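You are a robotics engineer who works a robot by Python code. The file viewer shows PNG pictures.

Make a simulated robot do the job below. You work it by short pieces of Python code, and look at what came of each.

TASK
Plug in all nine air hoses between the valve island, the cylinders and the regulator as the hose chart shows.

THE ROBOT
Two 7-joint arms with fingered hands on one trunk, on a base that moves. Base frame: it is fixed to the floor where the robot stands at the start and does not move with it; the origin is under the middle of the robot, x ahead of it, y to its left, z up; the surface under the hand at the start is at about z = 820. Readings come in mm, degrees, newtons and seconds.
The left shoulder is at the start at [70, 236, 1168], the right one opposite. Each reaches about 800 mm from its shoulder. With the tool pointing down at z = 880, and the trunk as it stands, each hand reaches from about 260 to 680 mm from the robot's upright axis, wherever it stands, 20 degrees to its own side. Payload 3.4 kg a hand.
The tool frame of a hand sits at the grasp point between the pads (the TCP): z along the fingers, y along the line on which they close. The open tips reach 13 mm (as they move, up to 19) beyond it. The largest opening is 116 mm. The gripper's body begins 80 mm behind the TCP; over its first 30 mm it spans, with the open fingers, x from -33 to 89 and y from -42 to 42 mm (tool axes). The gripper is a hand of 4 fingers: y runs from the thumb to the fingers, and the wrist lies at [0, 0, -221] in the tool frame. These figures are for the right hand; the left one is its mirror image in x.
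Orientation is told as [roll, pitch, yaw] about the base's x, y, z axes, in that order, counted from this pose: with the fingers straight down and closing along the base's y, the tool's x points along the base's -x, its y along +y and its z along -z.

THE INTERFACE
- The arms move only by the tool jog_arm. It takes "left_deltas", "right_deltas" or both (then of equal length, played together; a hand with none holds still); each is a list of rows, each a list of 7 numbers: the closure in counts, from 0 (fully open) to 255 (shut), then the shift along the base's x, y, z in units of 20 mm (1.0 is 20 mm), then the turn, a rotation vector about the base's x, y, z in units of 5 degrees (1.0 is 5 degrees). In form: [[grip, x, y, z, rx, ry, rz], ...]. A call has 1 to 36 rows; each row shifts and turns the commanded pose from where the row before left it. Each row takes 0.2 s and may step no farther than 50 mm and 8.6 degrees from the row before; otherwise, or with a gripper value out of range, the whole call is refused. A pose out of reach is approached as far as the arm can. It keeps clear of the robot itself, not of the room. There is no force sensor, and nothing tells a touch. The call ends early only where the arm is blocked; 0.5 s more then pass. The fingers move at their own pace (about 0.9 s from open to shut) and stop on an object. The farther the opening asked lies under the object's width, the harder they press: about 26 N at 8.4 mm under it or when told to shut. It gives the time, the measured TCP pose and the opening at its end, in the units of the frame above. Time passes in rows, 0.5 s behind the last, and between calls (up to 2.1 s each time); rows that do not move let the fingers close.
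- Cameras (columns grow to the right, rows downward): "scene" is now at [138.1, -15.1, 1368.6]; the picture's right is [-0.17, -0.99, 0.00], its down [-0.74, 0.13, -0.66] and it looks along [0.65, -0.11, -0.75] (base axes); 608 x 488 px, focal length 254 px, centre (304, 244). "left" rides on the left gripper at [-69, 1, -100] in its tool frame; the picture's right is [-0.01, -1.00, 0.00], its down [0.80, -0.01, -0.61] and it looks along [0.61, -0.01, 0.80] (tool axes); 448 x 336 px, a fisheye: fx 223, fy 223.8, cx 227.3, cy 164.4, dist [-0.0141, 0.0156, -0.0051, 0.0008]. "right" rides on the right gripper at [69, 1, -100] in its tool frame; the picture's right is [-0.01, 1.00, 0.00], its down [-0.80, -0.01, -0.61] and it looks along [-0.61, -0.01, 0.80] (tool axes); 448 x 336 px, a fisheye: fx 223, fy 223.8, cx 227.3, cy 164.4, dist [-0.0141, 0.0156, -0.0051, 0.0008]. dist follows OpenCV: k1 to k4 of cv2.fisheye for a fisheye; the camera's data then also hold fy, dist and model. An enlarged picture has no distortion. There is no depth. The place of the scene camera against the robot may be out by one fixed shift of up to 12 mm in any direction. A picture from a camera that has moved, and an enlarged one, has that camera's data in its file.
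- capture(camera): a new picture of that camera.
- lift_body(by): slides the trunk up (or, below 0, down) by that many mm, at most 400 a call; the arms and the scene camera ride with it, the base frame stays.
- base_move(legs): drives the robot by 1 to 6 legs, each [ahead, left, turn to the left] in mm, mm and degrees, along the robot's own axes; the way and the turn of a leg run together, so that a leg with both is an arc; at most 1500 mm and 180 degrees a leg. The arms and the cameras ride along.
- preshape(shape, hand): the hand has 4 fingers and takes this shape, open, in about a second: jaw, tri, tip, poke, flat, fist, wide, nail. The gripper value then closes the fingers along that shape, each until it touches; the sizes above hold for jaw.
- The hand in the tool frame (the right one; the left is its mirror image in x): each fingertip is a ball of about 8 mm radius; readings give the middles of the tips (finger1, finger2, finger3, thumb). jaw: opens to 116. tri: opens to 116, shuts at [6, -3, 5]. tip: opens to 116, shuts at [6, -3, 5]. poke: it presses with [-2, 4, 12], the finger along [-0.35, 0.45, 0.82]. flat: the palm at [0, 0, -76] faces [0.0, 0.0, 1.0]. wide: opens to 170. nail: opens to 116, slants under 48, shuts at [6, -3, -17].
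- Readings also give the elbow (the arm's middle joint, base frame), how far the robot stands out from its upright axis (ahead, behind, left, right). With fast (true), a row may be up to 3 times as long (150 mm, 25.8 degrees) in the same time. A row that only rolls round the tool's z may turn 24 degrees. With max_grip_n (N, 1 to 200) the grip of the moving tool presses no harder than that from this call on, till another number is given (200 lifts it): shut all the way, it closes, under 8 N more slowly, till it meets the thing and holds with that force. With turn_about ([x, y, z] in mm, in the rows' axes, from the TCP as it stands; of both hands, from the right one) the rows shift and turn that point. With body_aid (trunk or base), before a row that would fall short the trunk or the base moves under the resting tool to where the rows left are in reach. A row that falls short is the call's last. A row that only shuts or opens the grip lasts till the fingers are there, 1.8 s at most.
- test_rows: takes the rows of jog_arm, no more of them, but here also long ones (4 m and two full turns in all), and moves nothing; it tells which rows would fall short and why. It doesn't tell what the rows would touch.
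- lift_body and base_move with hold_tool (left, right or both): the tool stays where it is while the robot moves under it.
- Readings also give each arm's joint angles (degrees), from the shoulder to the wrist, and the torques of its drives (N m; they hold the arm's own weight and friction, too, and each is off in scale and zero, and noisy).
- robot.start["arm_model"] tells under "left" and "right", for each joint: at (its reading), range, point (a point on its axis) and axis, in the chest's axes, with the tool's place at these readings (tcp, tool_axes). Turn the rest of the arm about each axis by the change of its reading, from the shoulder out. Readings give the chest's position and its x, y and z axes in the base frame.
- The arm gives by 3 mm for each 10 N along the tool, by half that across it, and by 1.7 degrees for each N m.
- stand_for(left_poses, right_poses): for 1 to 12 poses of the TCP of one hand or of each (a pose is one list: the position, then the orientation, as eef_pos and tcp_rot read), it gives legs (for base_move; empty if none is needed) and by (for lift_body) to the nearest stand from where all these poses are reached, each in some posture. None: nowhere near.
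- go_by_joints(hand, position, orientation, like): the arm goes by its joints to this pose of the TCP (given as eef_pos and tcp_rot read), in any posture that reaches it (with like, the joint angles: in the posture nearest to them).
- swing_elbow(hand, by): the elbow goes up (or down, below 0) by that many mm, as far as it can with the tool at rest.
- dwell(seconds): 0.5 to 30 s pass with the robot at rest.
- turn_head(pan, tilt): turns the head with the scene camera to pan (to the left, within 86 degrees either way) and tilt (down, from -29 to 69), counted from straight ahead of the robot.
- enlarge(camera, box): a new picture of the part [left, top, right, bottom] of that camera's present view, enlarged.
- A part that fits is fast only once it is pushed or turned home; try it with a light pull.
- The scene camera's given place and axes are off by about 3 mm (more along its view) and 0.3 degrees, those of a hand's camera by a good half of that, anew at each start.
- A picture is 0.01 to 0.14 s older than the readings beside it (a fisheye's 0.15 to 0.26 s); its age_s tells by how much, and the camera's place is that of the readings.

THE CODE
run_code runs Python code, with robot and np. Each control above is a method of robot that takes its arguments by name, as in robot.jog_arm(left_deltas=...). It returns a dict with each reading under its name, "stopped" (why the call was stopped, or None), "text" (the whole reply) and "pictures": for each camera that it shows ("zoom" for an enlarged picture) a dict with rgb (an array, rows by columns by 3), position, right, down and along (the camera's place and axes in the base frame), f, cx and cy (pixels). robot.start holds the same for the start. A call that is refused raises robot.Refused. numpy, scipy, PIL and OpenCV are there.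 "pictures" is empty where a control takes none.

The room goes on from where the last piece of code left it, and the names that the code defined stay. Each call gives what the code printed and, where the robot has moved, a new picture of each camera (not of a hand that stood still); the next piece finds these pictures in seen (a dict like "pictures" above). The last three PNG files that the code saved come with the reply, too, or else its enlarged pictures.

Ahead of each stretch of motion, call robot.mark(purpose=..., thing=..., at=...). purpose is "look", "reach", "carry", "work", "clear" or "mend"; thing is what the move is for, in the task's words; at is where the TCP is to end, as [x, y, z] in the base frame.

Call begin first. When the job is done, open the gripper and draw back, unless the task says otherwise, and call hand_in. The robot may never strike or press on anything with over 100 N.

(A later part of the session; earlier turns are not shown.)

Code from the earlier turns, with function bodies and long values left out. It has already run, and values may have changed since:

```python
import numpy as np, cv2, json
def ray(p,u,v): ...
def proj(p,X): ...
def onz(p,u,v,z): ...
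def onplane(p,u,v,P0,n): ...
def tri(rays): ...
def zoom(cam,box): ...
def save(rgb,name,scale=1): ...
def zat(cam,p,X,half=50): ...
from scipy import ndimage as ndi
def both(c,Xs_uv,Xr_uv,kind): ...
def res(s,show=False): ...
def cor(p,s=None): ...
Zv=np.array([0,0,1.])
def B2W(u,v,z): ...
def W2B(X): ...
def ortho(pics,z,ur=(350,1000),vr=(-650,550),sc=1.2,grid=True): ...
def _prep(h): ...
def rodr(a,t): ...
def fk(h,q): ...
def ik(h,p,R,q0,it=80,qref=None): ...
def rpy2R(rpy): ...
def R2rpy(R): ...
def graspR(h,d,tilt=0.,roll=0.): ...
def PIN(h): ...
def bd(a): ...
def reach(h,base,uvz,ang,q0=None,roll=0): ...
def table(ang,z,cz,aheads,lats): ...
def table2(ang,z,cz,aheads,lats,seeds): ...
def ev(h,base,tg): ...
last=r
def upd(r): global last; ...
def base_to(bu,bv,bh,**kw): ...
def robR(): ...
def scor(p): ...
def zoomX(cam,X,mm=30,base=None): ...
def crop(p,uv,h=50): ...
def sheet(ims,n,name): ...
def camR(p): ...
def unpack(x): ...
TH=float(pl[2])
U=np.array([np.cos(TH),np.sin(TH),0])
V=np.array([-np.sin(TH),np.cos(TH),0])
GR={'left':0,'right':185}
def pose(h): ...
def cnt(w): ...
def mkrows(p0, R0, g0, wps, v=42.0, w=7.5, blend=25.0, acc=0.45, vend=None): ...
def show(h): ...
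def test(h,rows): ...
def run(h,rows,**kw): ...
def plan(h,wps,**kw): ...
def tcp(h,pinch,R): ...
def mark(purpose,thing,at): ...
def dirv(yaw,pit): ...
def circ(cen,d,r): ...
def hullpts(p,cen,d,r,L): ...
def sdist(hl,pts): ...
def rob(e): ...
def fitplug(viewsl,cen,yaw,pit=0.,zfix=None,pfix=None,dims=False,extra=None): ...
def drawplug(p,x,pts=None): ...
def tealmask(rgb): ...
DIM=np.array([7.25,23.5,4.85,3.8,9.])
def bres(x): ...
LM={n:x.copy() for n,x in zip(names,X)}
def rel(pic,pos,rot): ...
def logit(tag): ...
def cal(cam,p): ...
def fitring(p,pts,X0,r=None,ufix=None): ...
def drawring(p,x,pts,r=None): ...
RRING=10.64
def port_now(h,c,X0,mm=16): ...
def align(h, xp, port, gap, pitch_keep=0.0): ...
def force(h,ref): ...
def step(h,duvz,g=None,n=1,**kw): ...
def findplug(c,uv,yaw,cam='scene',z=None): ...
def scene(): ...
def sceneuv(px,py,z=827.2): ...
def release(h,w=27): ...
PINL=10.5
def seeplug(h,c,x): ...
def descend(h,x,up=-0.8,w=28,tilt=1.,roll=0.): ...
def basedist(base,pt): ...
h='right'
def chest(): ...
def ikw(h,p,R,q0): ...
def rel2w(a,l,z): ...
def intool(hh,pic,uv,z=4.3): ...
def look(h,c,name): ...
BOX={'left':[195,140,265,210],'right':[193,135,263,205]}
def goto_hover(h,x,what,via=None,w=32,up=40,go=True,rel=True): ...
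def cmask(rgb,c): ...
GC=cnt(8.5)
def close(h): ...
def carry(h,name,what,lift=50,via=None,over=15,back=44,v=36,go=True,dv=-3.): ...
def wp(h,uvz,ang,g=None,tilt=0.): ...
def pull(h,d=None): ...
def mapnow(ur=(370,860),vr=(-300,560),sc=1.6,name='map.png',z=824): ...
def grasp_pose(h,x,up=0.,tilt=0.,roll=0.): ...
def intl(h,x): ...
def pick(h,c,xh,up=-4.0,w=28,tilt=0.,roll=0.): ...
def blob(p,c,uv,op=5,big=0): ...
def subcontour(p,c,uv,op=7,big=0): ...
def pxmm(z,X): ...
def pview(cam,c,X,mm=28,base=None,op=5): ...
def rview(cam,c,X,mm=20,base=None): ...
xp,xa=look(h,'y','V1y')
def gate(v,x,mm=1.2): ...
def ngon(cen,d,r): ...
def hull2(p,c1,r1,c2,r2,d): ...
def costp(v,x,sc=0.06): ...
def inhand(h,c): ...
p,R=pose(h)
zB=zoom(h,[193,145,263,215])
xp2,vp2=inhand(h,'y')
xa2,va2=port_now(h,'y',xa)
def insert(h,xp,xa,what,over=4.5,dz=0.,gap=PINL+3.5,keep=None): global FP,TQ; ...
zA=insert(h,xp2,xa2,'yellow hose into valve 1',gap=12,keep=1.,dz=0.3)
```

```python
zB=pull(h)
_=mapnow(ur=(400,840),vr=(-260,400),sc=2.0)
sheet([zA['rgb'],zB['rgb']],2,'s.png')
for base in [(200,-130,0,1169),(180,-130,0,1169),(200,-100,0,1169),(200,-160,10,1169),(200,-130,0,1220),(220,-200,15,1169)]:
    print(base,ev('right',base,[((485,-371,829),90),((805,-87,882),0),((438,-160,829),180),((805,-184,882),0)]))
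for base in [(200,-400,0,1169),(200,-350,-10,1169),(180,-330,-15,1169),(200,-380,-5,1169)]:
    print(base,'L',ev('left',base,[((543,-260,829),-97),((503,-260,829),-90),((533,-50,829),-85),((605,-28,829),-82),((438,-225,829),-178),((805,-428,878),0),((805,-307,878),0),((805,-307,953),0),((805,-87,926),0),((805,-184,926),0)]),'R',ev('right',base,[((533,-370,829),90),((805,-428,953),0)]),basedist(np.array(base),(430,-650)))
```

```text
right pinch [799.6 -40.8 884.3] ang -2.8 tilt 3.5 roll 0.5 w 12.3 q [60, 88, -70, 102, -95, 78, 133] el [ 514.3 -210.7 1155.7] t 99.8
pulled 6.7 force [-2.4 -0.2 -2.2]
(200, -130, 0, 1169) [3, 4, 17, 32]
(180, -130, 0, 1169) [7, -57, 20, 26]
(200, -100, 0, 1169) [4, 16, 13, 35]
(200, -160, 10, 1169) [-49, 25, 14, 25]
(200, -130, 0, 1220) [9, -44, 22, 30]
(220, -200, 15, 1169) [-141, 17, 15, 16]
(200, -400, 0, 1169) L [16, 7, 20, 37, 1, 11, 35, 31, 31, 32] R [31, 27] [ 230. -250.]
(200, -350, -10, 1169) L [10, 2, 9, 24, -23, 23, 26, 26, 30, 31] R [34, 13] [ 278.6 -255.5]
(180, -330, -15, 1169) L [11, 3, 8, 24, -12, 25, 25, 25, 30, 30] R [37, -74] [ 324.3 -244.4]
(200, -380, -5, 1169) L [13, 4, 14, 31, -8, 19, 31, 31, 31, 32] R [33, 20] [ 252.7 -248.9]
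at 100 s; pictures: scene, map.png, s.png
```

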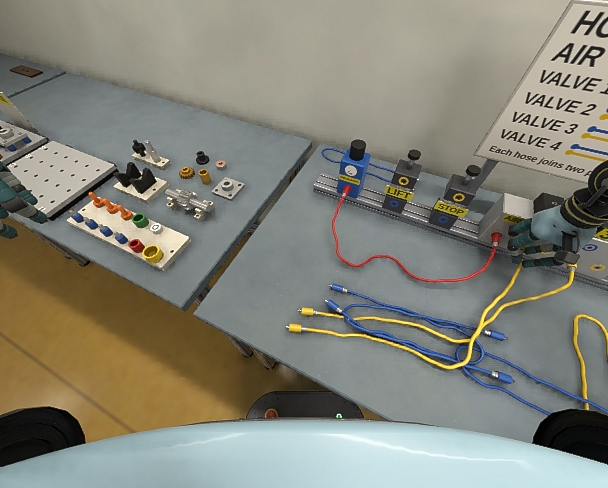

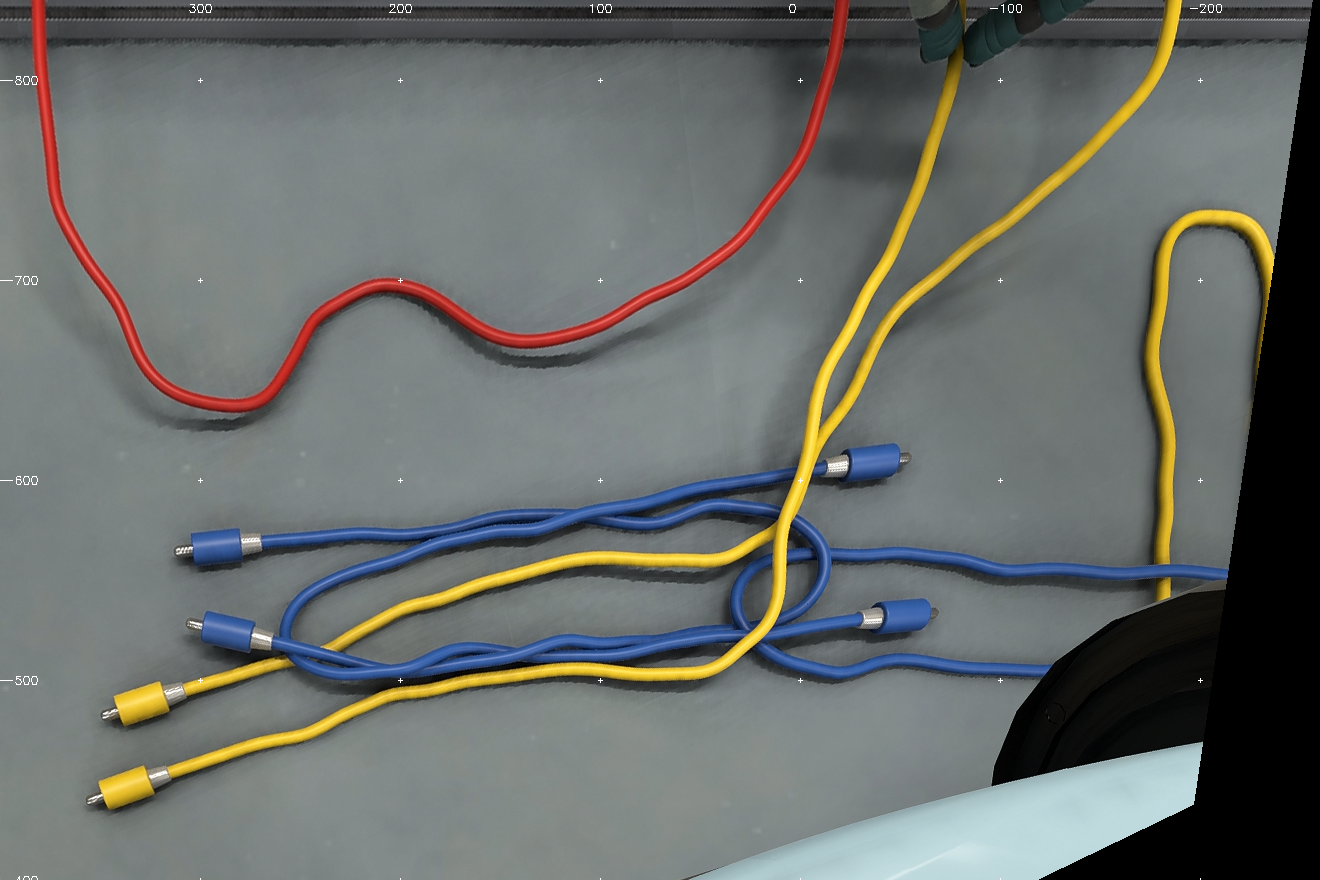

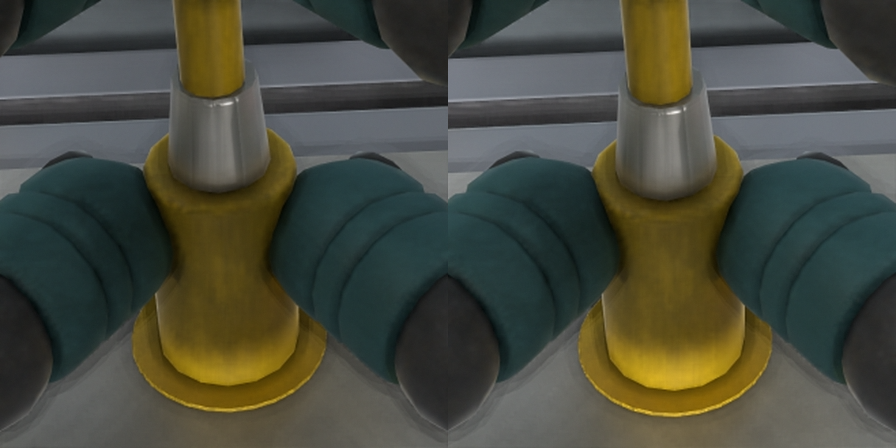

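```python
for base in [(190,-60,0,1169),(190,-30,0,1169),(200,0,0,1169),(190,-40,-10,1169),(190,-60,5,1169),(180,-80,5,1169),(180,-40,10,1169),(160,-120,10,1169)]:
    print(base,ev('right',base,[((485,-371,829),90),((805,-87,882),0),((438,-160,829),180),((805,-184,882),0)]))
```

```text
(190, -60, 0, 1169) [9, 23, 9, 35]
(190, -30, 0, 1169) [12, 30, 7, 35]
(200, 0, 0, 1169) [14, 35, 2, 35]
(190, -40, -10, 1169) [18, -75, 16, 21]
(190, -60, 5, 1169) [6, 32, 5, 35]
(180, -80, 5, 1169) [6, 28, 9, 35]
(180, -40, 10, 1169) [8, 30, 1, 34]
(160, -120, 10, 1169) [4, 25, 13, 35]
at 100 s; pictures: none, as the robot has not moved
```

```python
def at_stand(base,pw,Rw):
    # the pose now that rides to (pw,Rw) when the base goes to 'base'
    x,y,hd=last['robot x, y, heading'];Rr=rodr(Zv,np.radians(hd)-(TH+np.radians(base[2])))
    return np.array([x,y,0])+Rr@(pw-B2W(base[0],base[1],0)),Rr@Rw
def leave(h,pn,Rn,g=cnt(32),via=None):
    p,R=pose(h);g0=GR[h];GR[h]=cnt(27)
    rows=plan(h,[(p+[0,0,28]-22*U,R,cnt(27)),(p+[0,0,55]-85*U,R,cnt(30))]+(via or [])+[(pn,Rn,g)]);t=test(h,rows);GR[h]=g0
    if not t.startswith('every row'): print(t[:500]);return False
    release(h);run(h,rows);return True
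SM=(188,-55,-2)
pw,Rw,_=wp('right',(485,-371,950),90);pn,Rn=at_stand(SM,pw,Rw);print(W2B(pn))
if leave('right',pn,Rn):
    mark('reach','yellow hose for valve 2, first plug',pw-[0,0,120]);base_to(*SM);show('right');show('left')
    _=mapnow(ur=(380,860),vr=(-680,100),sc=1.6)
```

```text
[624.2  33.9 955. ]
right pinch [798.7 -40.8 882.9] ang -2.7 tilt 3.4 roll 0.4 w 27.5 q [60, 88, -70, 102, -95, 78, 133] el [ 520.3 -214.1 1155.5] t 100.7
right pinch [615.5  50.4 947. ] ang 117.3 tilt -0.2 roll -0.2 w 31.8 q [68, 98, -68, 139, -88, 88, 40] el [ 478.8 -235.4 1183.6] t 105.4
base [183.8 -56.1] -2.0
right pinch [ 482.  -375.1  947.9] ang 89.8 tilt -0.2 roll -0.1 w 31.8 q [68, 98, -68, 139, -88, 88, 40] el [ 228.4 -568.4 1182.1] t 107.4
left pinch [ 577.2  327.2 1073.5] ang -46.5 tilt -0.2 roll 0.5 w 32.8 q [126, 89, -102, 113, -79, 112, 73] el [ 301.6  449.4 1186.4] t 107.4
at 107 s; pictures: scene, right, left, map.png
```

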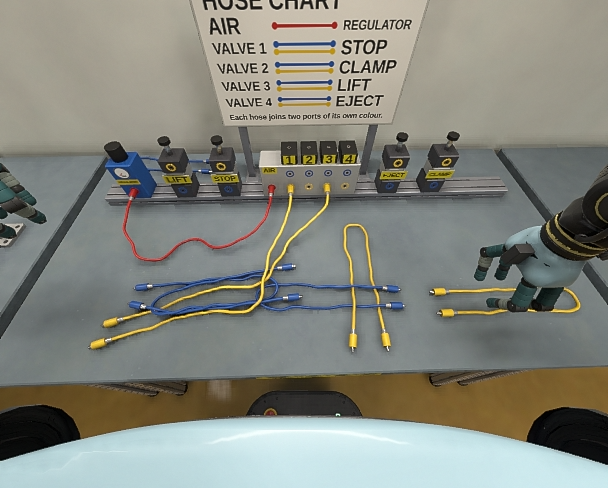

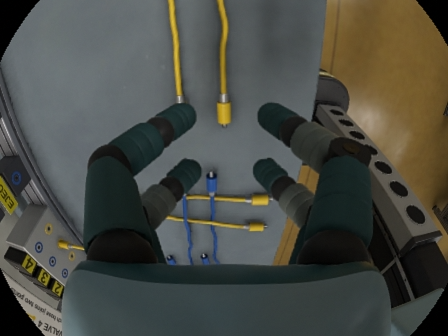

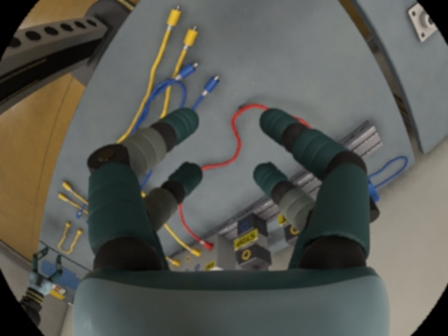

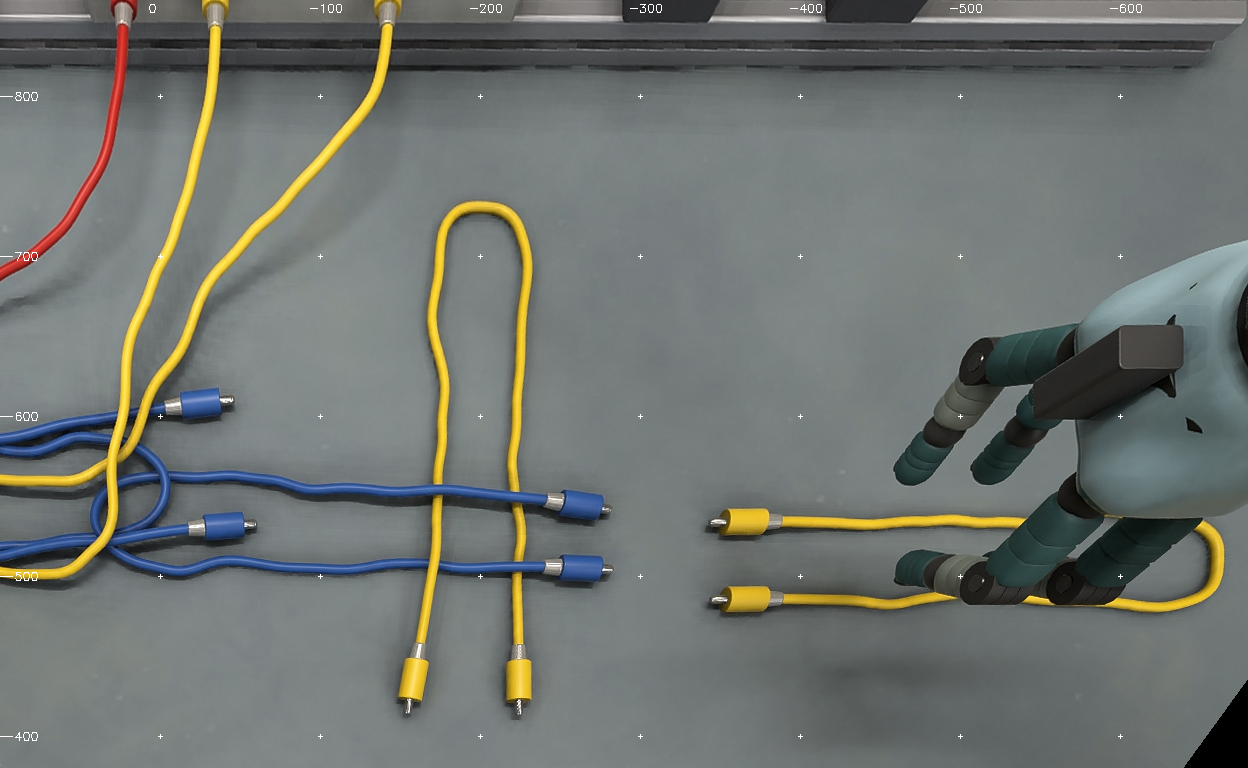

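```python
def inhand(h,c,zp=None):
    p,R=pose(h);d=R[:,0]*(1 if h=='left' else -1);c0=p+R@PIN(h)+5*d+2*R[:,2];yw=np.degrees(np.arctan2(d@V,d@U))
    z=cal(h,zoomX(h,c0,26));pts,ok=subcontour(z,c,proj(z,c0),5,int(6*pxmm(z,c0)));v=gate((z,pts[ok]),np.r_[c0,yw,0],4.5)
    def ex(x): return np.r_[(x[:3]-c0)/8,x[4]/30]
    x,e=fitplug([v],c0,yw,0,extra=ex);v=gate(v,x);x,e=fitplug([v],x[:3],x[3],x[4],extra=ex)
    print('plug',W2B(x[:3]),'yaw/pit',x[3:],'in tool',intl(h,x),'fit',e)
    if zp is not None:
        tz=intl(h,x)[2];x,e=fitplug([v],x[:3],x[3],x[4],zfix=x[2]+0.55*(tz-zp));print('  blended',W2B(x[:3]),x[3:],intl(h,x))
    return x,v
def look(h,c,name):
    xp,vp=inhand(h,c,2.8);xa,va=port_now(h,c,LM[name]+[0,0,3]);print('   off map',W2B(xa-LM[name]))
    sheet([drawplug(vp[0],xp,vp[1]),drawring(va[0],xa,va[1])],2,'s.png');return xp,xa
def carry(h,name,what,lift=50,via=None,over=15,back=47,v=36,go=True,dv=-2.):
    p,R=pose(h);Ri=graspR(h,U,1.0);pre=LM[name]-back*U+dv*V+[0,0,4]
    wps=[(p+[0,0,lift],R,GC)]+(via or [])+[(tcp(h,pre-55*U+[0,0,over],Ri),Ri,GC),(tcp(h,pre,Ri),Ri,GC)]
    rows=plan(h,wps,v=v);t=test(h,rows)
    if not t.startswith('every row') or not go: print(len(rows),t[:600]);return False
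    mark('carry',what,tcp(h,LM[name]-16*U,Ri));run(h,rows);return True
v=rview('scene','b',B2W(821.4,-428,874));xc,e=fitring(*v,B2W(821.4,-428,874),ufix=821.4);print(W2B(xc[:3]),xc[3],e)
v=rview('scene','b',LM['EJECTb']);xe,e=fitring(*v,LM['EJECTb'],ufix=821.4);print(W2B(xe[:3]),xe[3],e)
LM['CLAMPb']=xc[:3]-xe[:3]+LM['EJECTb'];LM['CLAMPy']=LM['CLAMPb']+[0,0,75]
h='right'
xy,vy=findplug('y',(485,-367),90)
if goto_hover(h,xy,'yellow hose for valve 2, first plug',rel=False):
    xh,vh=seeplug(h,'y',xy)
    if pick(h,'y',xh) and carry(h,'V2y','yellow hose, first plug to valve 2',via=[wp(h,(620,-230,925),45)],over=30):
        xp,xa=look(h,'y','V2y')
```

```text
[ 821.4 -425.7  874.1] 10.799808570337566 0.091
[ 821.4 -304.4  874.3] 10.781362942940945 0.071
found [ 484.8 -363.1  827.2] yaw 90.3 fit 0.088
right pinch [ 483.6 -368.   869.6] ang 90.2 tilt -0.1 roll 0.2 w 31.9 q [58, 93, -75, 137, -102, 77, 43] el [ 246.7 -567.3 1170.9] t 108.6
hand sees [ 483.8 -364.6  828.1] [90.5  0.2] fit 0.02
right pinch [ 483.8 -369.   829.6] ang 90.7 tilt -0.0 roll -0.3 w 28.8 q [54, 90, -79, 133, -108, 72, 43] el [ 257.1 -568.  1158.1] t 110.0
contact [-0.3  1.6 -8.2]
plug [ 483.1 -365.4  829.7] yaw/pit [90.6  0.9] in tool [ 3.6  0.7 -0.1] fit 0.04
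right pinch [ 483.4 -367.8  828.1] ang 90.7 tilt 0.2 roll -0.3 w 14.7 q [54, 90, -79, 134, -108, 71, 43] el [ 257.1 -568.  1158.1] t 111.1
right pinch [775.7 -88.6 881.1] ang -0.3 tilt 1.0 roll 0.0 w 13.8 q [76, 1, -75, 50, -111, 91, 134] el [ 514.1 -281.7 1108.3] t 116.1
plug [778.1 -89.5 881.9] yaw/pit [ 0.5 -2.3] in tool [ 2.4 -1.  -0.7] fit 0.044
  blended [779.9 -89.6 880. ] [ 0.4 -1. ] [ 4.2 -1.   1.3]
port [819.4 -88.9 881.9] fit 0.043
   off map [-2.1 -1.6  4. ]
at 116 s; pictures: scene, right, s.png
```

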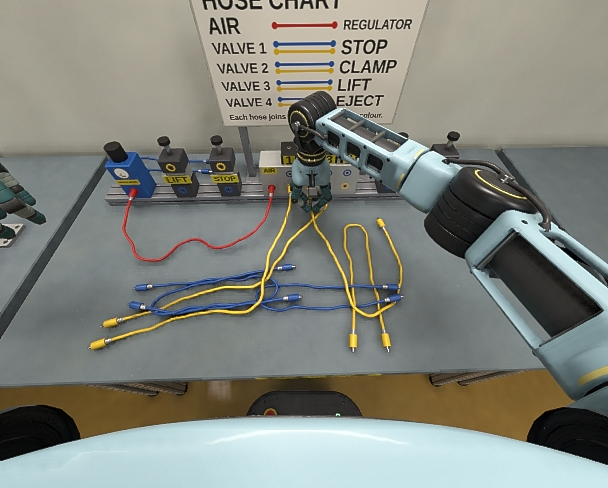

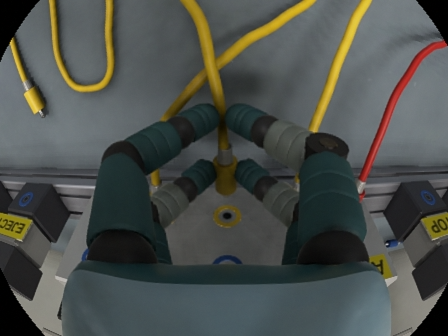

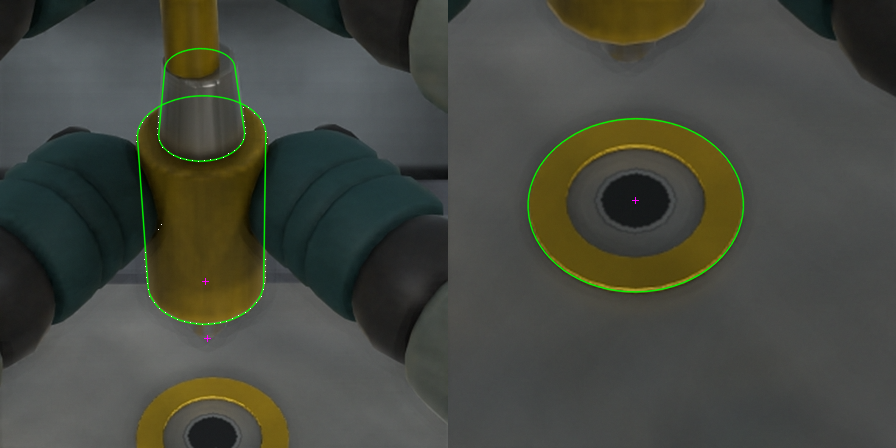

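```python
zl_=cal('left',zoomX('left',xa-20*U,45));zs_=cal('scene',zoomX('scene',xa-20*U,45))
sheet([drawplug(zl_,xp),drawplug(zs_,xp)],2,'s.png')
```

```text
at 116 s; pictures: s.png
```

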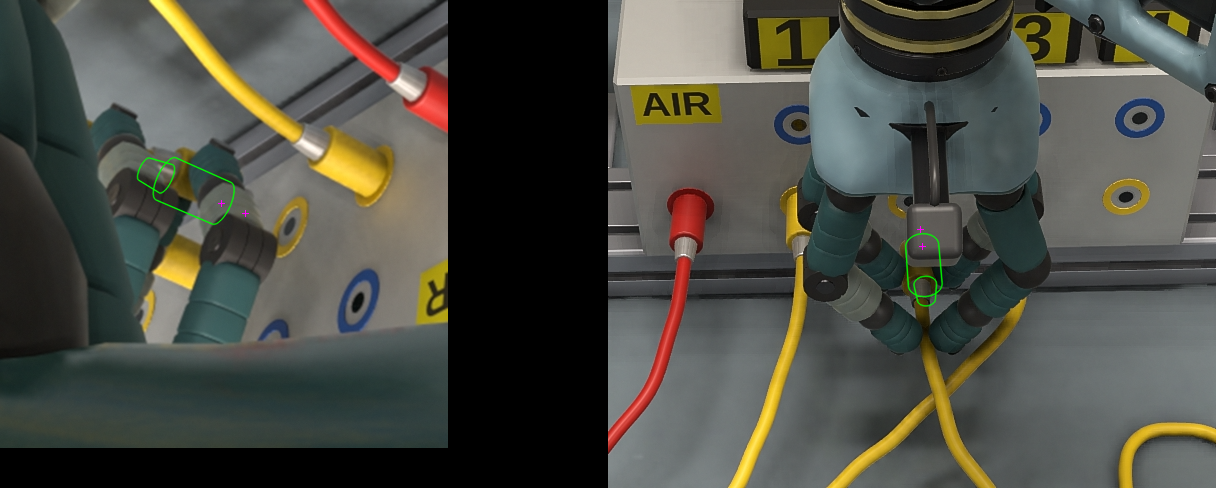

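```python
def insert(h,xp,xa,what,over=4.5,dz=0.,gap=PINL+3.5,keep=None,g1=5.5):
    global TQ,FP
    p,R=pose(h);tl=np.degrees(np.arcsin((R[:,0]*(1 if h=='left' else -1))[2]))
    if keep is None: keep=float(np.clip(xp[4]-tl+1.0,0,None))
    xa=xa+[0,0,dz]
    p1,R1=align(h,xp,xa,gap,keep);p2,_=align(h,xp,xa,g1,keep)
    sh_=np.array([0,0,-0.6*PINL*np.sin(np.radians(keep))]);p1=p1+sh_;p2=p2+sh_
    mark('work',what,p2+g1*U);TQ=last[h+'_joint torques']
    run(h,plan(h,[(p1,R1,GC),(p2,R1,GC)],v=8,blend=2.5,acc=0.6))
    FP=force(h,TQ);print('entry force',FP)
    if FP[0]>6.5: print('BLOCKED');return False,zoom(h,[BOX[h][0],BOX[h][1]+8,BOX[h][2],BOX[h][3]+8])
    step(h,(g1+over,0,0),n=3);FP=force(h,TQ);print('force',FP);return True,zoom(h,BOX[h])
ok,zA=insert(h,xp,xa,'yellow hose into valve 2')
sheet([zA['rgb']],1,'s.png')
```

```text
right pinch [792.7 -90.4 881.3] ang -0.7 tilt 1.8 roll -0.1 w 13.8 q [78, -4, -75, 37, -111, 88, 128] el [ 513.5 -251.7 1117.2] t 117.6
entry force [13.1  1.4 -1.5]
BLOCKED
at 118 s; pictures: scene, right, s.png
```

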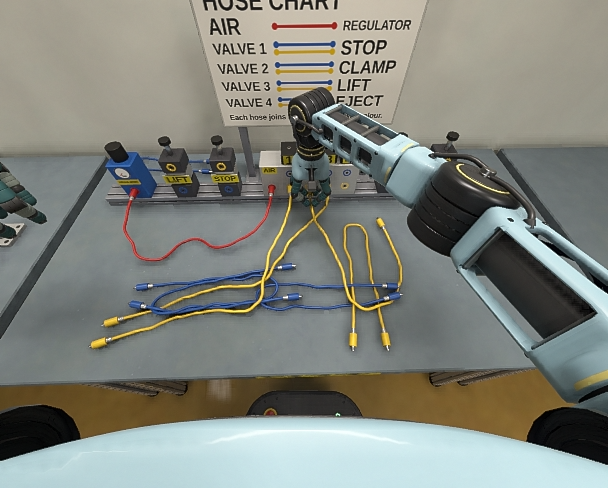

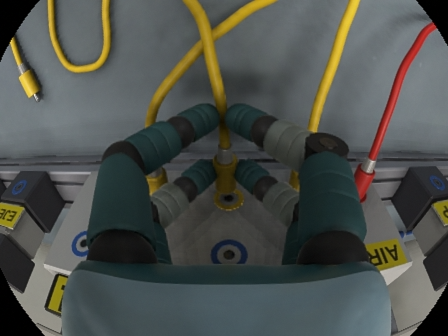

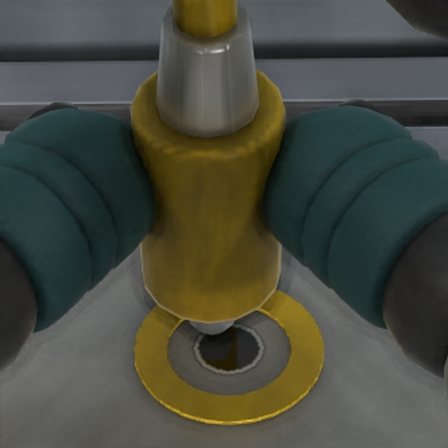

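```python
p,R=pose(h);mark('mend','yellow hose into valve 2',p+B2W(10,2,2.5))
run(h,[[GC,*map(float,B2W(-6,0,0)/20),0,0,0],[GC,*map(float,B2W(-1.5,1.5,2.3)/20),0,0,0]])
print(force(h,TQ));zB=zoom(h,[193,143,263,213])
xp2,vp2=inhand(h,'y',2.8);xa2,va2=port_now(h,'y',xa)
sheet([zB['rgb'],drawplug(vp2[0],xp2,vp2[1]),drawring(va2[0],xa2,va2[1])],3,'s.png')
```

```text
right pinch [789.6 -88.  882.2] ang -0.7 tilt 1.9 roll -0.1 w 13.7 q [77, -2, -75, 43, -111, 89, 131] el [ 511.9 -266.2 1111.8] t 118.7
[ 0.2  0.3 -1.5]
plug [793.2 -89.  881.9] yaw/pit [0.1 0.4] in tool [ 3.6 -1.   0.4] fit 0.068
  blended [794.2 -89.  880.6] [0.1 0.4] [ 4.6 -1.   1.7]
port [779.8 -87.8 911.4] fit 0.28
at 119 s; pictures: scene, right, s.png
```

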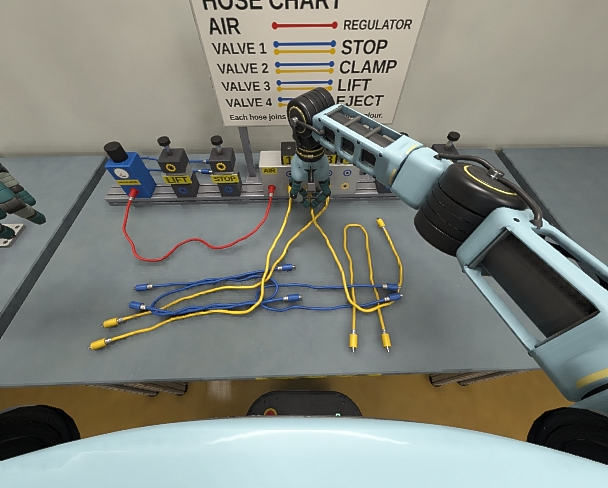

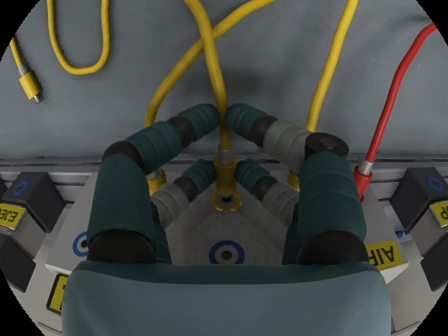

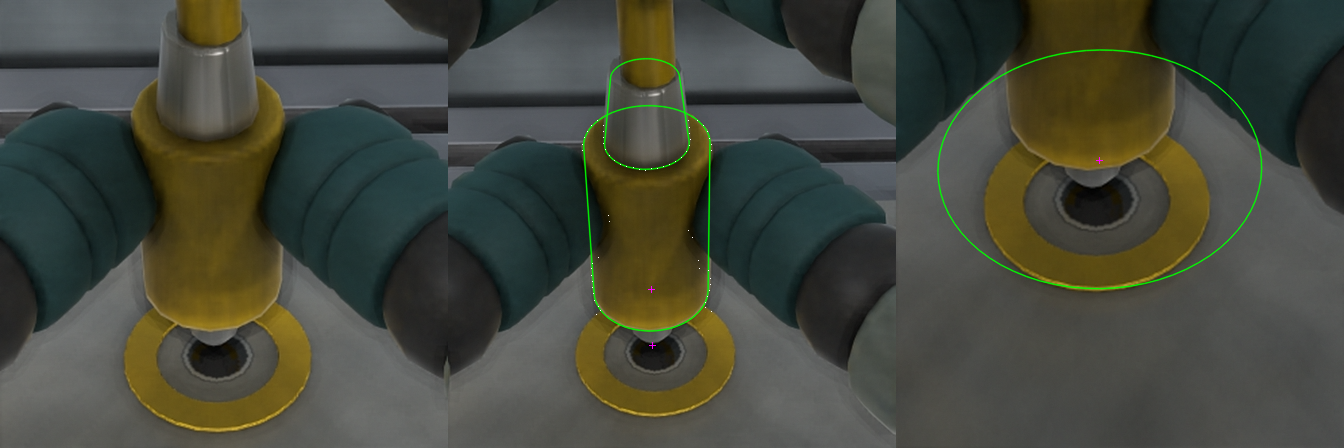

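```python
def track_ring(h,c,X0,xp):
    z=cal(h,zoomX(h,X0,19));im=ndi.gaussian_filter(z['rgb'].astype(float),(0.8,0.8,0))
    ch={'r':im[...,0]-(im[...,1]+im[...,2])/2,'y':(im[...,0]+im[...,1])/2-im[...,2],'b':im[...,2]-(im[...,0]+im[...,1])/2}[c]
    d=dirv(xp[3],xp[4]);hb,_=hull2(z,xp[:3]+d*DIM[1]/2,DIM[0],xp[:3]-d*DIM[1]/2,DIM[0],d);k=pxmm(z,X0);X=np.array(X0,float)
    for rng in(4.,1.5,0.6):
        a=np.linspace(0,2*np.pi,240,endpoint=False);e3=np.cos(a)[:,None]*V+np.sin(a)[:,None]*Zv
        ts=np.arange(-rng,rng,0.03);Q=proj(z,X+(RRING+ts[None,:,None])*e3[:,None,:])
        pr=ndi.map_coordinates(ch,[Q[...,1],Q[...,0]],order=1,mode='nearest');g=-np.gradient(ndi.gaussian_filter1d(pr,2,axis=1),axis=1)
        gm=g.max(1);j=g.argmax(1);win=np.abs(np.arange(len(ts))[None]-j[:,None])<12
        w=np.clip(g-0.5*gm[:,None],0,None)*win;t=(w*ts).sum(1)/(w.sum(1)+1e-9)
        pts=proj(z,X+(RRING+t[:,None])*e3);ok=(sdist(hb,pts)>1.2*k)&(gm>0.35*np.percentile(gm,70))&(e3[:,2]>-0.55)
        Xn,e=fitring(z,pts[ok],X,r=RRING);X=Xn
    print('ring',W2B(X),'fit',e,ok.sum());return X,(z,pts[ok])
xa2,va2=track_ring(h,'y',xa,xp2)
ok,zA=insert(h,xp2,xa2,'yellow hose into valve 2',gap=12.5,keep=0.4)
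sheet([drawring(va2[0],xa2,va2[1]),zA['rgb']],3,'s.png')
```

```text
ring [817.4 -88.7 881.2] fit 0.027 165
right pinch [794.8 -87.6 884.8] ang -0.7 tilt 2.0 roll -0.1 w 13.7 q [78, -4, -75, 38, -111, 88, 129] el [ 511.2 -257.5 1117. ] t 119.8
entry force [3.8 0.5 0.3]
right pinch [801.2 -87.6 883.2] ang -0.9 tilt 1.7 roll -0.1 w 13.7 q [79, -9, -75, 27, -111, 87, 124] el [ 509.2 -233.4 1129.9] t 121.0
force [12.2  1.2  0.6]
at 121 s; pictures: scene, right, s.png
```

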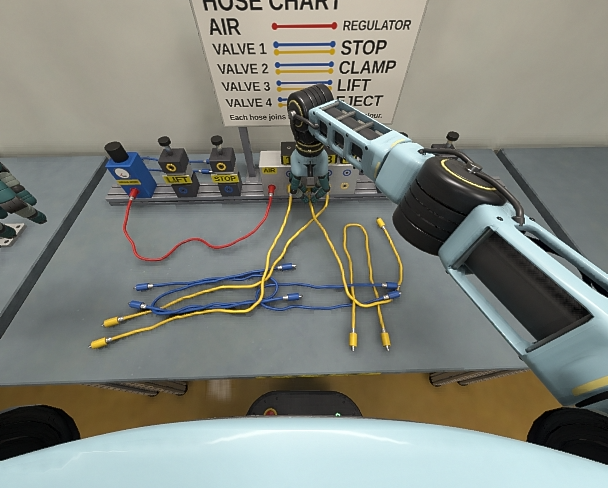

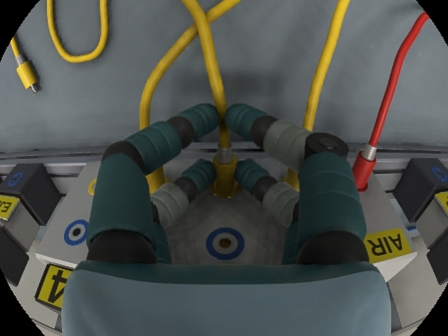

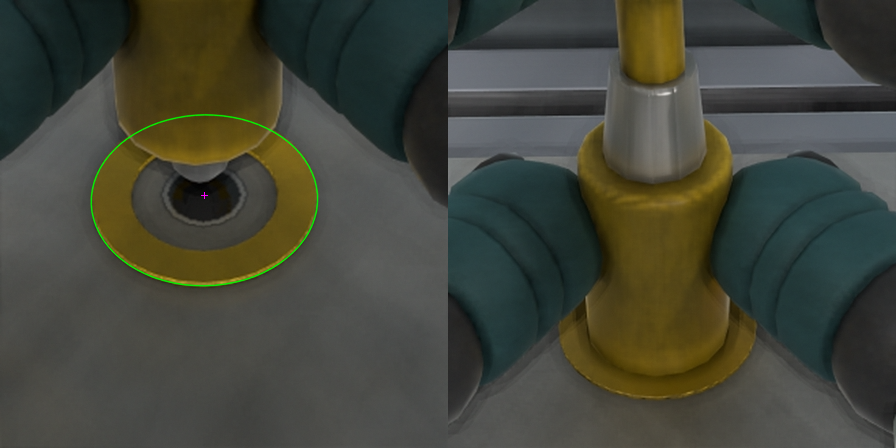

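```python
zB=pull(h)
def seated(h,c):
    x,v=inhand(h,c);fr=x[:3]+dirv(x[3],x[4])*DIM[1]/2;X,_=track_ring(h,c,fr,x);print('front minus ring',W2B(fr-X));return x,X
_=seated(h,'y')
_=mapnow(ur=(380,860),vr=(-480,100),sc=2)
sheet([zA['rgb'],zB['rgb']],2,'s.png')
```

```text
right pinch [801.4 -87.9 882.7] ang -0.8 tilt 2.1 roll -0.2 w 13.7 q [78, -5, -75, 35, -111, 88, 128] el [ 513.6 -247.4 1121.9] t 121.8
pulled 7.3 force [-5.9  0.6  0.1]
plug [802.7 -89.1 887. ] yaw/pit [-0.6  7. ] in tool [ 1.5 -1.2 -4.2] fit 0.095
ring [819.1 -89.4 879.8] fit 0.018 78
front minus ring [-4.7  0.2  8.6]
at 122 s; pictures: scene, map.png, s.png
```

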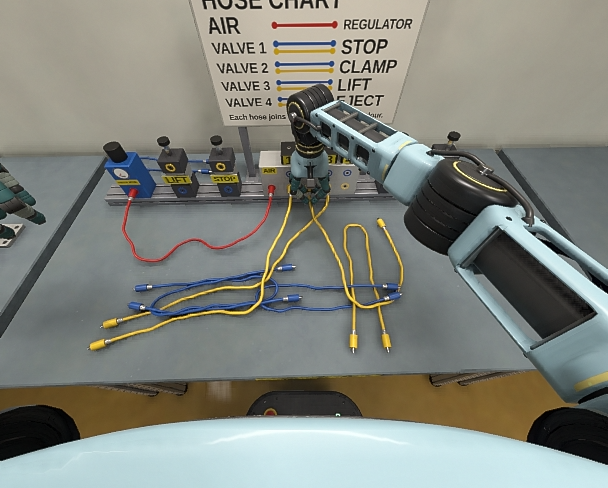

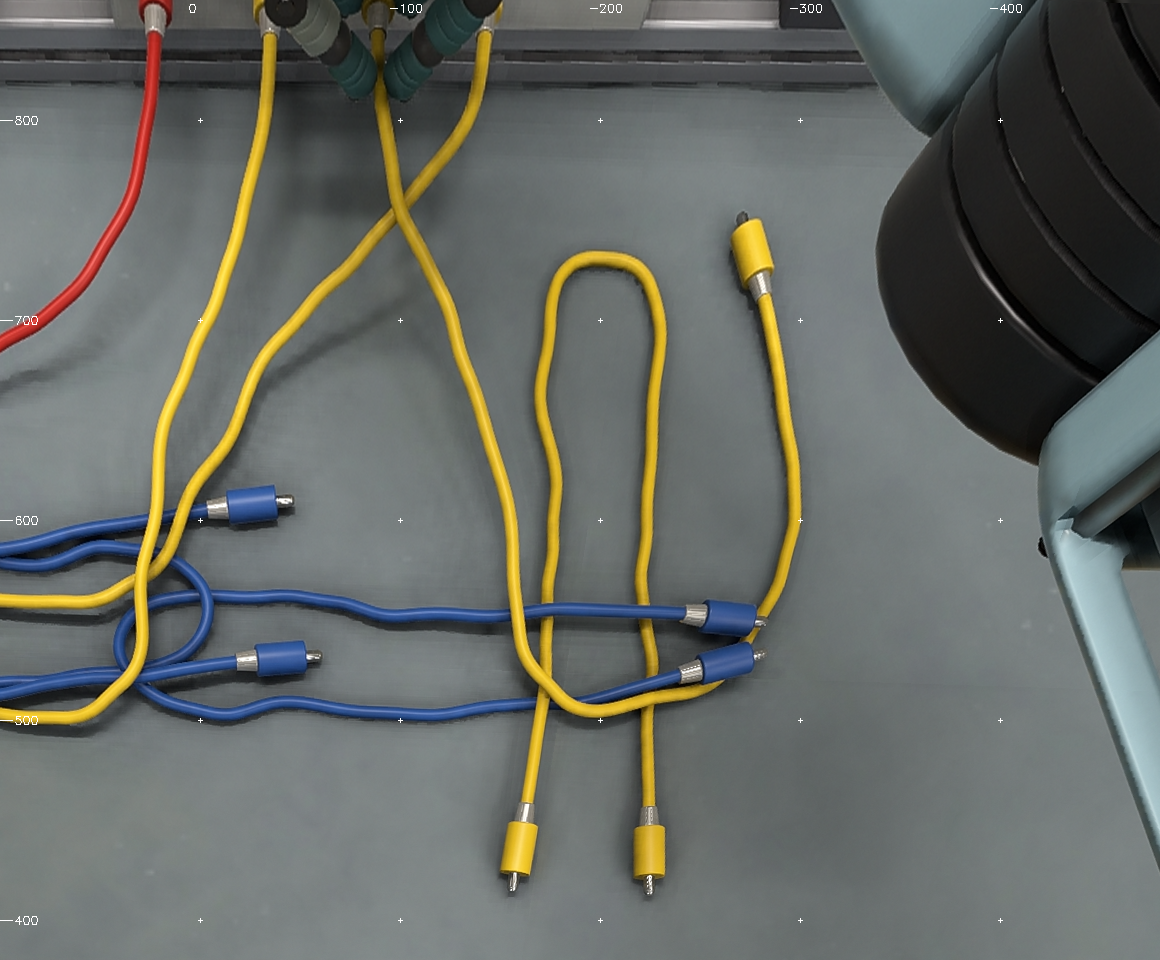

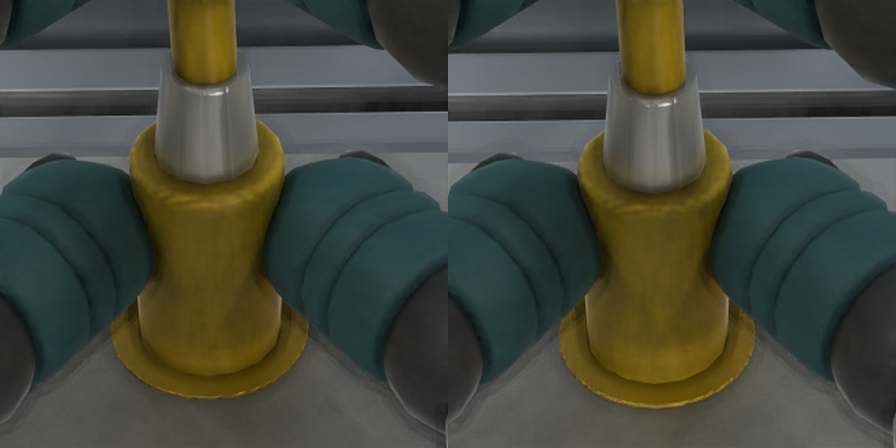

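```python
SR=(200,-400,0)
Rn=graspR('right',bd(40),0);pn=rel2w(380,-370,1040)
if leave('right',pn,Rn,via=[wp('right',(620,-250,990),20,cnt(32))]):
    mark('reach','blue hose for valve 2, first plug',B2W(552,-240,835));base_to(*SR);show('right');show('left')
    _=mapnow(ur=(400,860),vr=(-480,60),sc=2.2)
```

```text
right pinch [799.4 -87.4 884. ] ang -0.7 tilt 1.9 roll -0.1 w 27.4 q [78, -5, -75, 36, -111, 88, 128] el [ 509.8 -249.6 1121.4] t 123.0
right pinch [ 563.5 -428.1 1035.7] ang 40.1 tilt -0.2 roll 0.3 w 31.9 q [79, 85, -62, 117, -82, 106, 81] el [ 285.1 -569.3 1176.1] t 126.4
base [ 198.  -393.7] 0.0
right pinch [ 593.3 -749.4 1037.8] ang 42.5 tilt -0.3 roll 0.2 w 31.9 q [79, 85, -62, 117, -82, 106, 81] el [ 323.1 -898.7 1177.2] t 128.8
left pinch [ 575.7    4.3 1073.8] ang -44.2 tilt -0.1 roll 0.6 w 32.8 q [125, 89, -102, 114, -79, 112, 72] el [ 296.6  116.3 1183.3] t 128.8
at 129 s; pictures: scene, right, left, map.png
```

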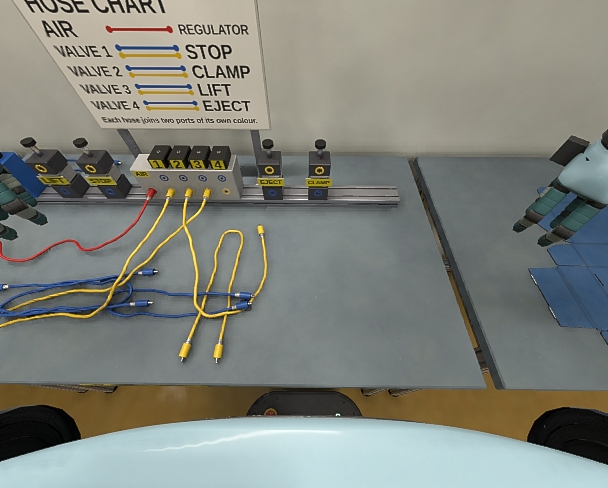

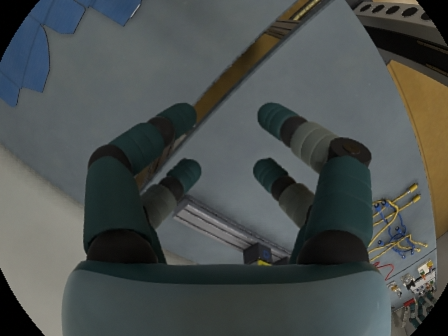

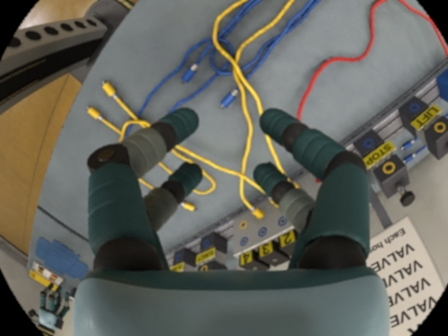

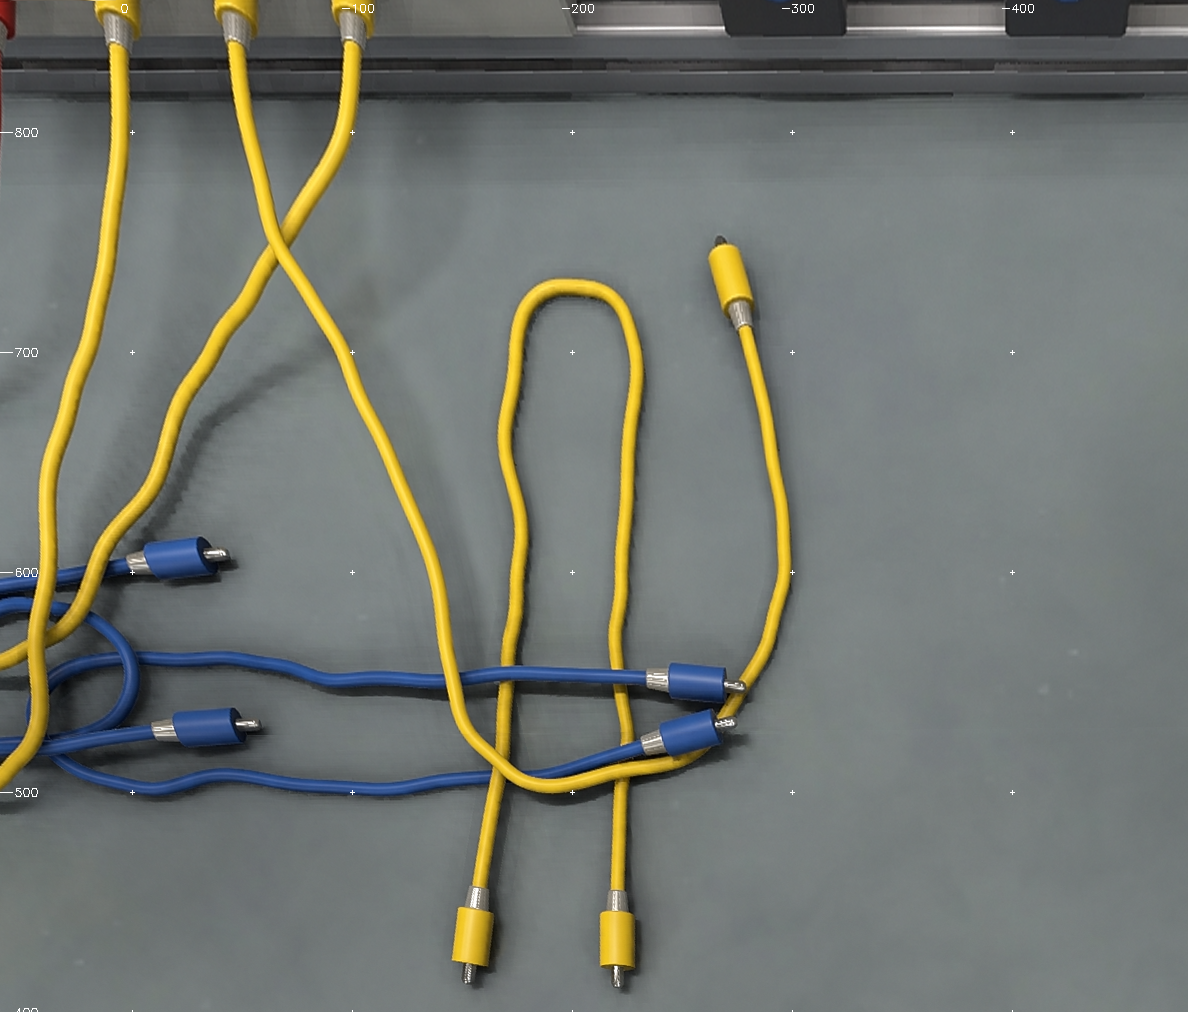

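```python
h='left'
xb,vb=findplug('b',(551,-257),-94)
xo=xb.copy();xo[:3]+=6*U
if goto_hover(h,xo,'blue hose for valve 2, first plug',rel=False,w=25):
    xh,vh=seeplug(h,'b',xb)
    zw=cal(h,zoomX(h,xh[:3]-15*bd(xh[3]),50))
    sheet([drawplug(vb[0],xb,vb[1]),drawplug(vh[0],xh,vh[1]),zw['rgb']],3,'s.png')
```

```text
found [ 545.7 -257.8  827.2] yaw -69.1 fit 0.285
left pinch [ 549.9 -257.7  870. ] ang -69.2 tilt 0.0 roll -0.3 w 25.6 q [100, 51, -116, 131, -98, 72, 101] el [ 460.1   39.3 1191.3] t 132.2
hand sees [ 548.5 -261.6  832.6] [-92.8  -5.3] fit 0.04
at 132 s; pictures: scene, left, s.png
```

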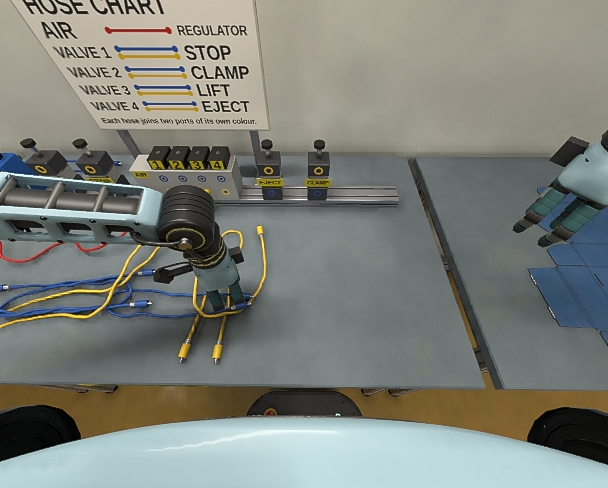

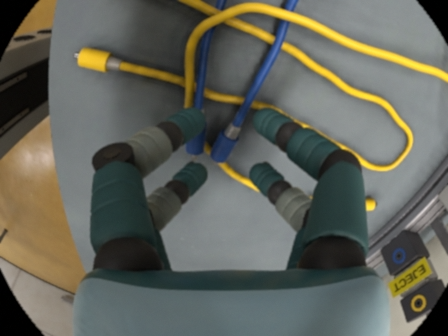

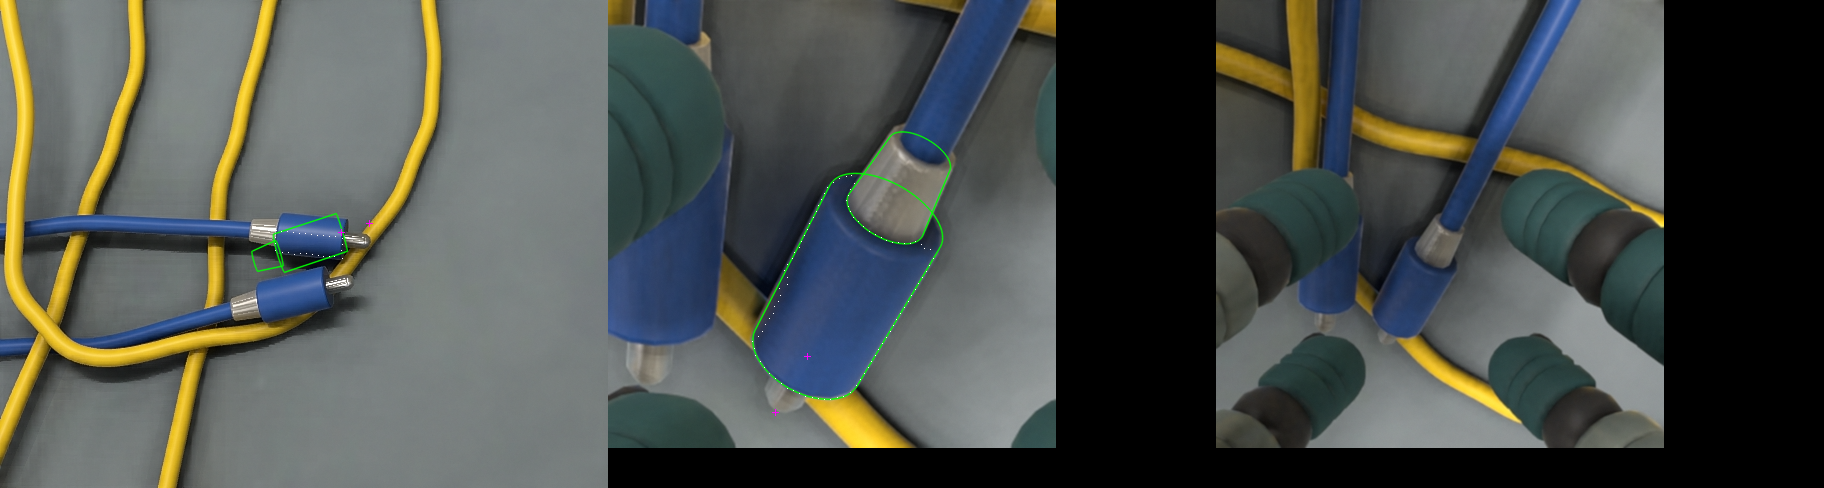

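```python
def cmask(rgb,c):
    hsv=cv2.cvtColor(cv2.GaussianBlur(np.ascontiguousarray(rgb).astype(np.uint8),(0,0),0.8),cv2.COLOR_RGB2HSV).astype(int)
    H,S,V=hsv[...,0],hsv[...,1],hsv[...,2]
    if c=='y': return (H>=15)&(H<=34)&(S>105)&(V>32)
    if c=='b': return (H>=104)&(H<=126)&(S>85)&(V>24)
    if c=='r': return ((H<=8)|(H>=170))&(S>95)&(V>28)
def seeplug(h,c,x,blend=True,z0=829.):
    v=pview(h,c,x[:3],26);x2,e=fitplug([v],x[:3],x[3],0);v=gate(v,x2);x2,e=fitplug([v],x2[:3],x2[3],x2[4]);print('hand sees',W2B(x2[:3]),x2[3:],'fit',e)
    if blend: x2,e=fitplug([v],x2[:3],x2[3],x2[4],zfix=(x2[2]+z0)/2);print('  blended',W2B(x2[:3]),x2[3:])
    return x2,v
xh,vh=seeplug(h,'b',xh)
xs,vs_=findplug('b',(551,-257),-94) if False else (None,None)
pg,Rg=grasp_pose(h,xh,-3.5);pg=pg-1.0*bd(xh[3])
wps=[(pg+5*U+[0,0,24],Rg,cnt(24)),(pg+5*U+[0,0,10],Rg,cnt(24)),(pg+1.5*U+[0,0,4],Rg,cnt(25)),(pg,Rg,cnt(26))]
tq=last[h+'_joint torques']
run(h,plan(h,wps,v=12,w=7,blend=4));print(force(h,tq),last[h+'_fingertips'])
x9,v9=inhand(h,'b');zw=zoom(h,[160,90,300,230])
sheet([drawplug(v9[0],x9,v9[1]),zw['rgb']],3,'s.png')
```

```text
hand sees [ 548.6 -262.2  831.7] [-92.9  -4.8] fit 0.049
  blended [ 548.9 -263.1  830.4] [-93.   -3.9]
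left pinch [ 551.8 -257.9  832.1] ang -93.0 tilt -0.5 roll -0.4 w 27.6 q [97, 48, -120, 126, -102, 68, 77] el [ 466.7   30.4 1178.6] t 134.7
[-4.8 -1.6 -8.3] [[-18.8, 19.8, 3.0], [19.2, 20.5, 4.8], [18.5, -21.0, 5.3], [-19.0, -20.5, 3.7]]
plug [ 548.5 -261.7  832.8] yaw/pit [-92.7  -6.4] in tool [ 3.9  3.1 -0.7] fit 0.053
at 135 s; pictures: scene, left, s.png
```

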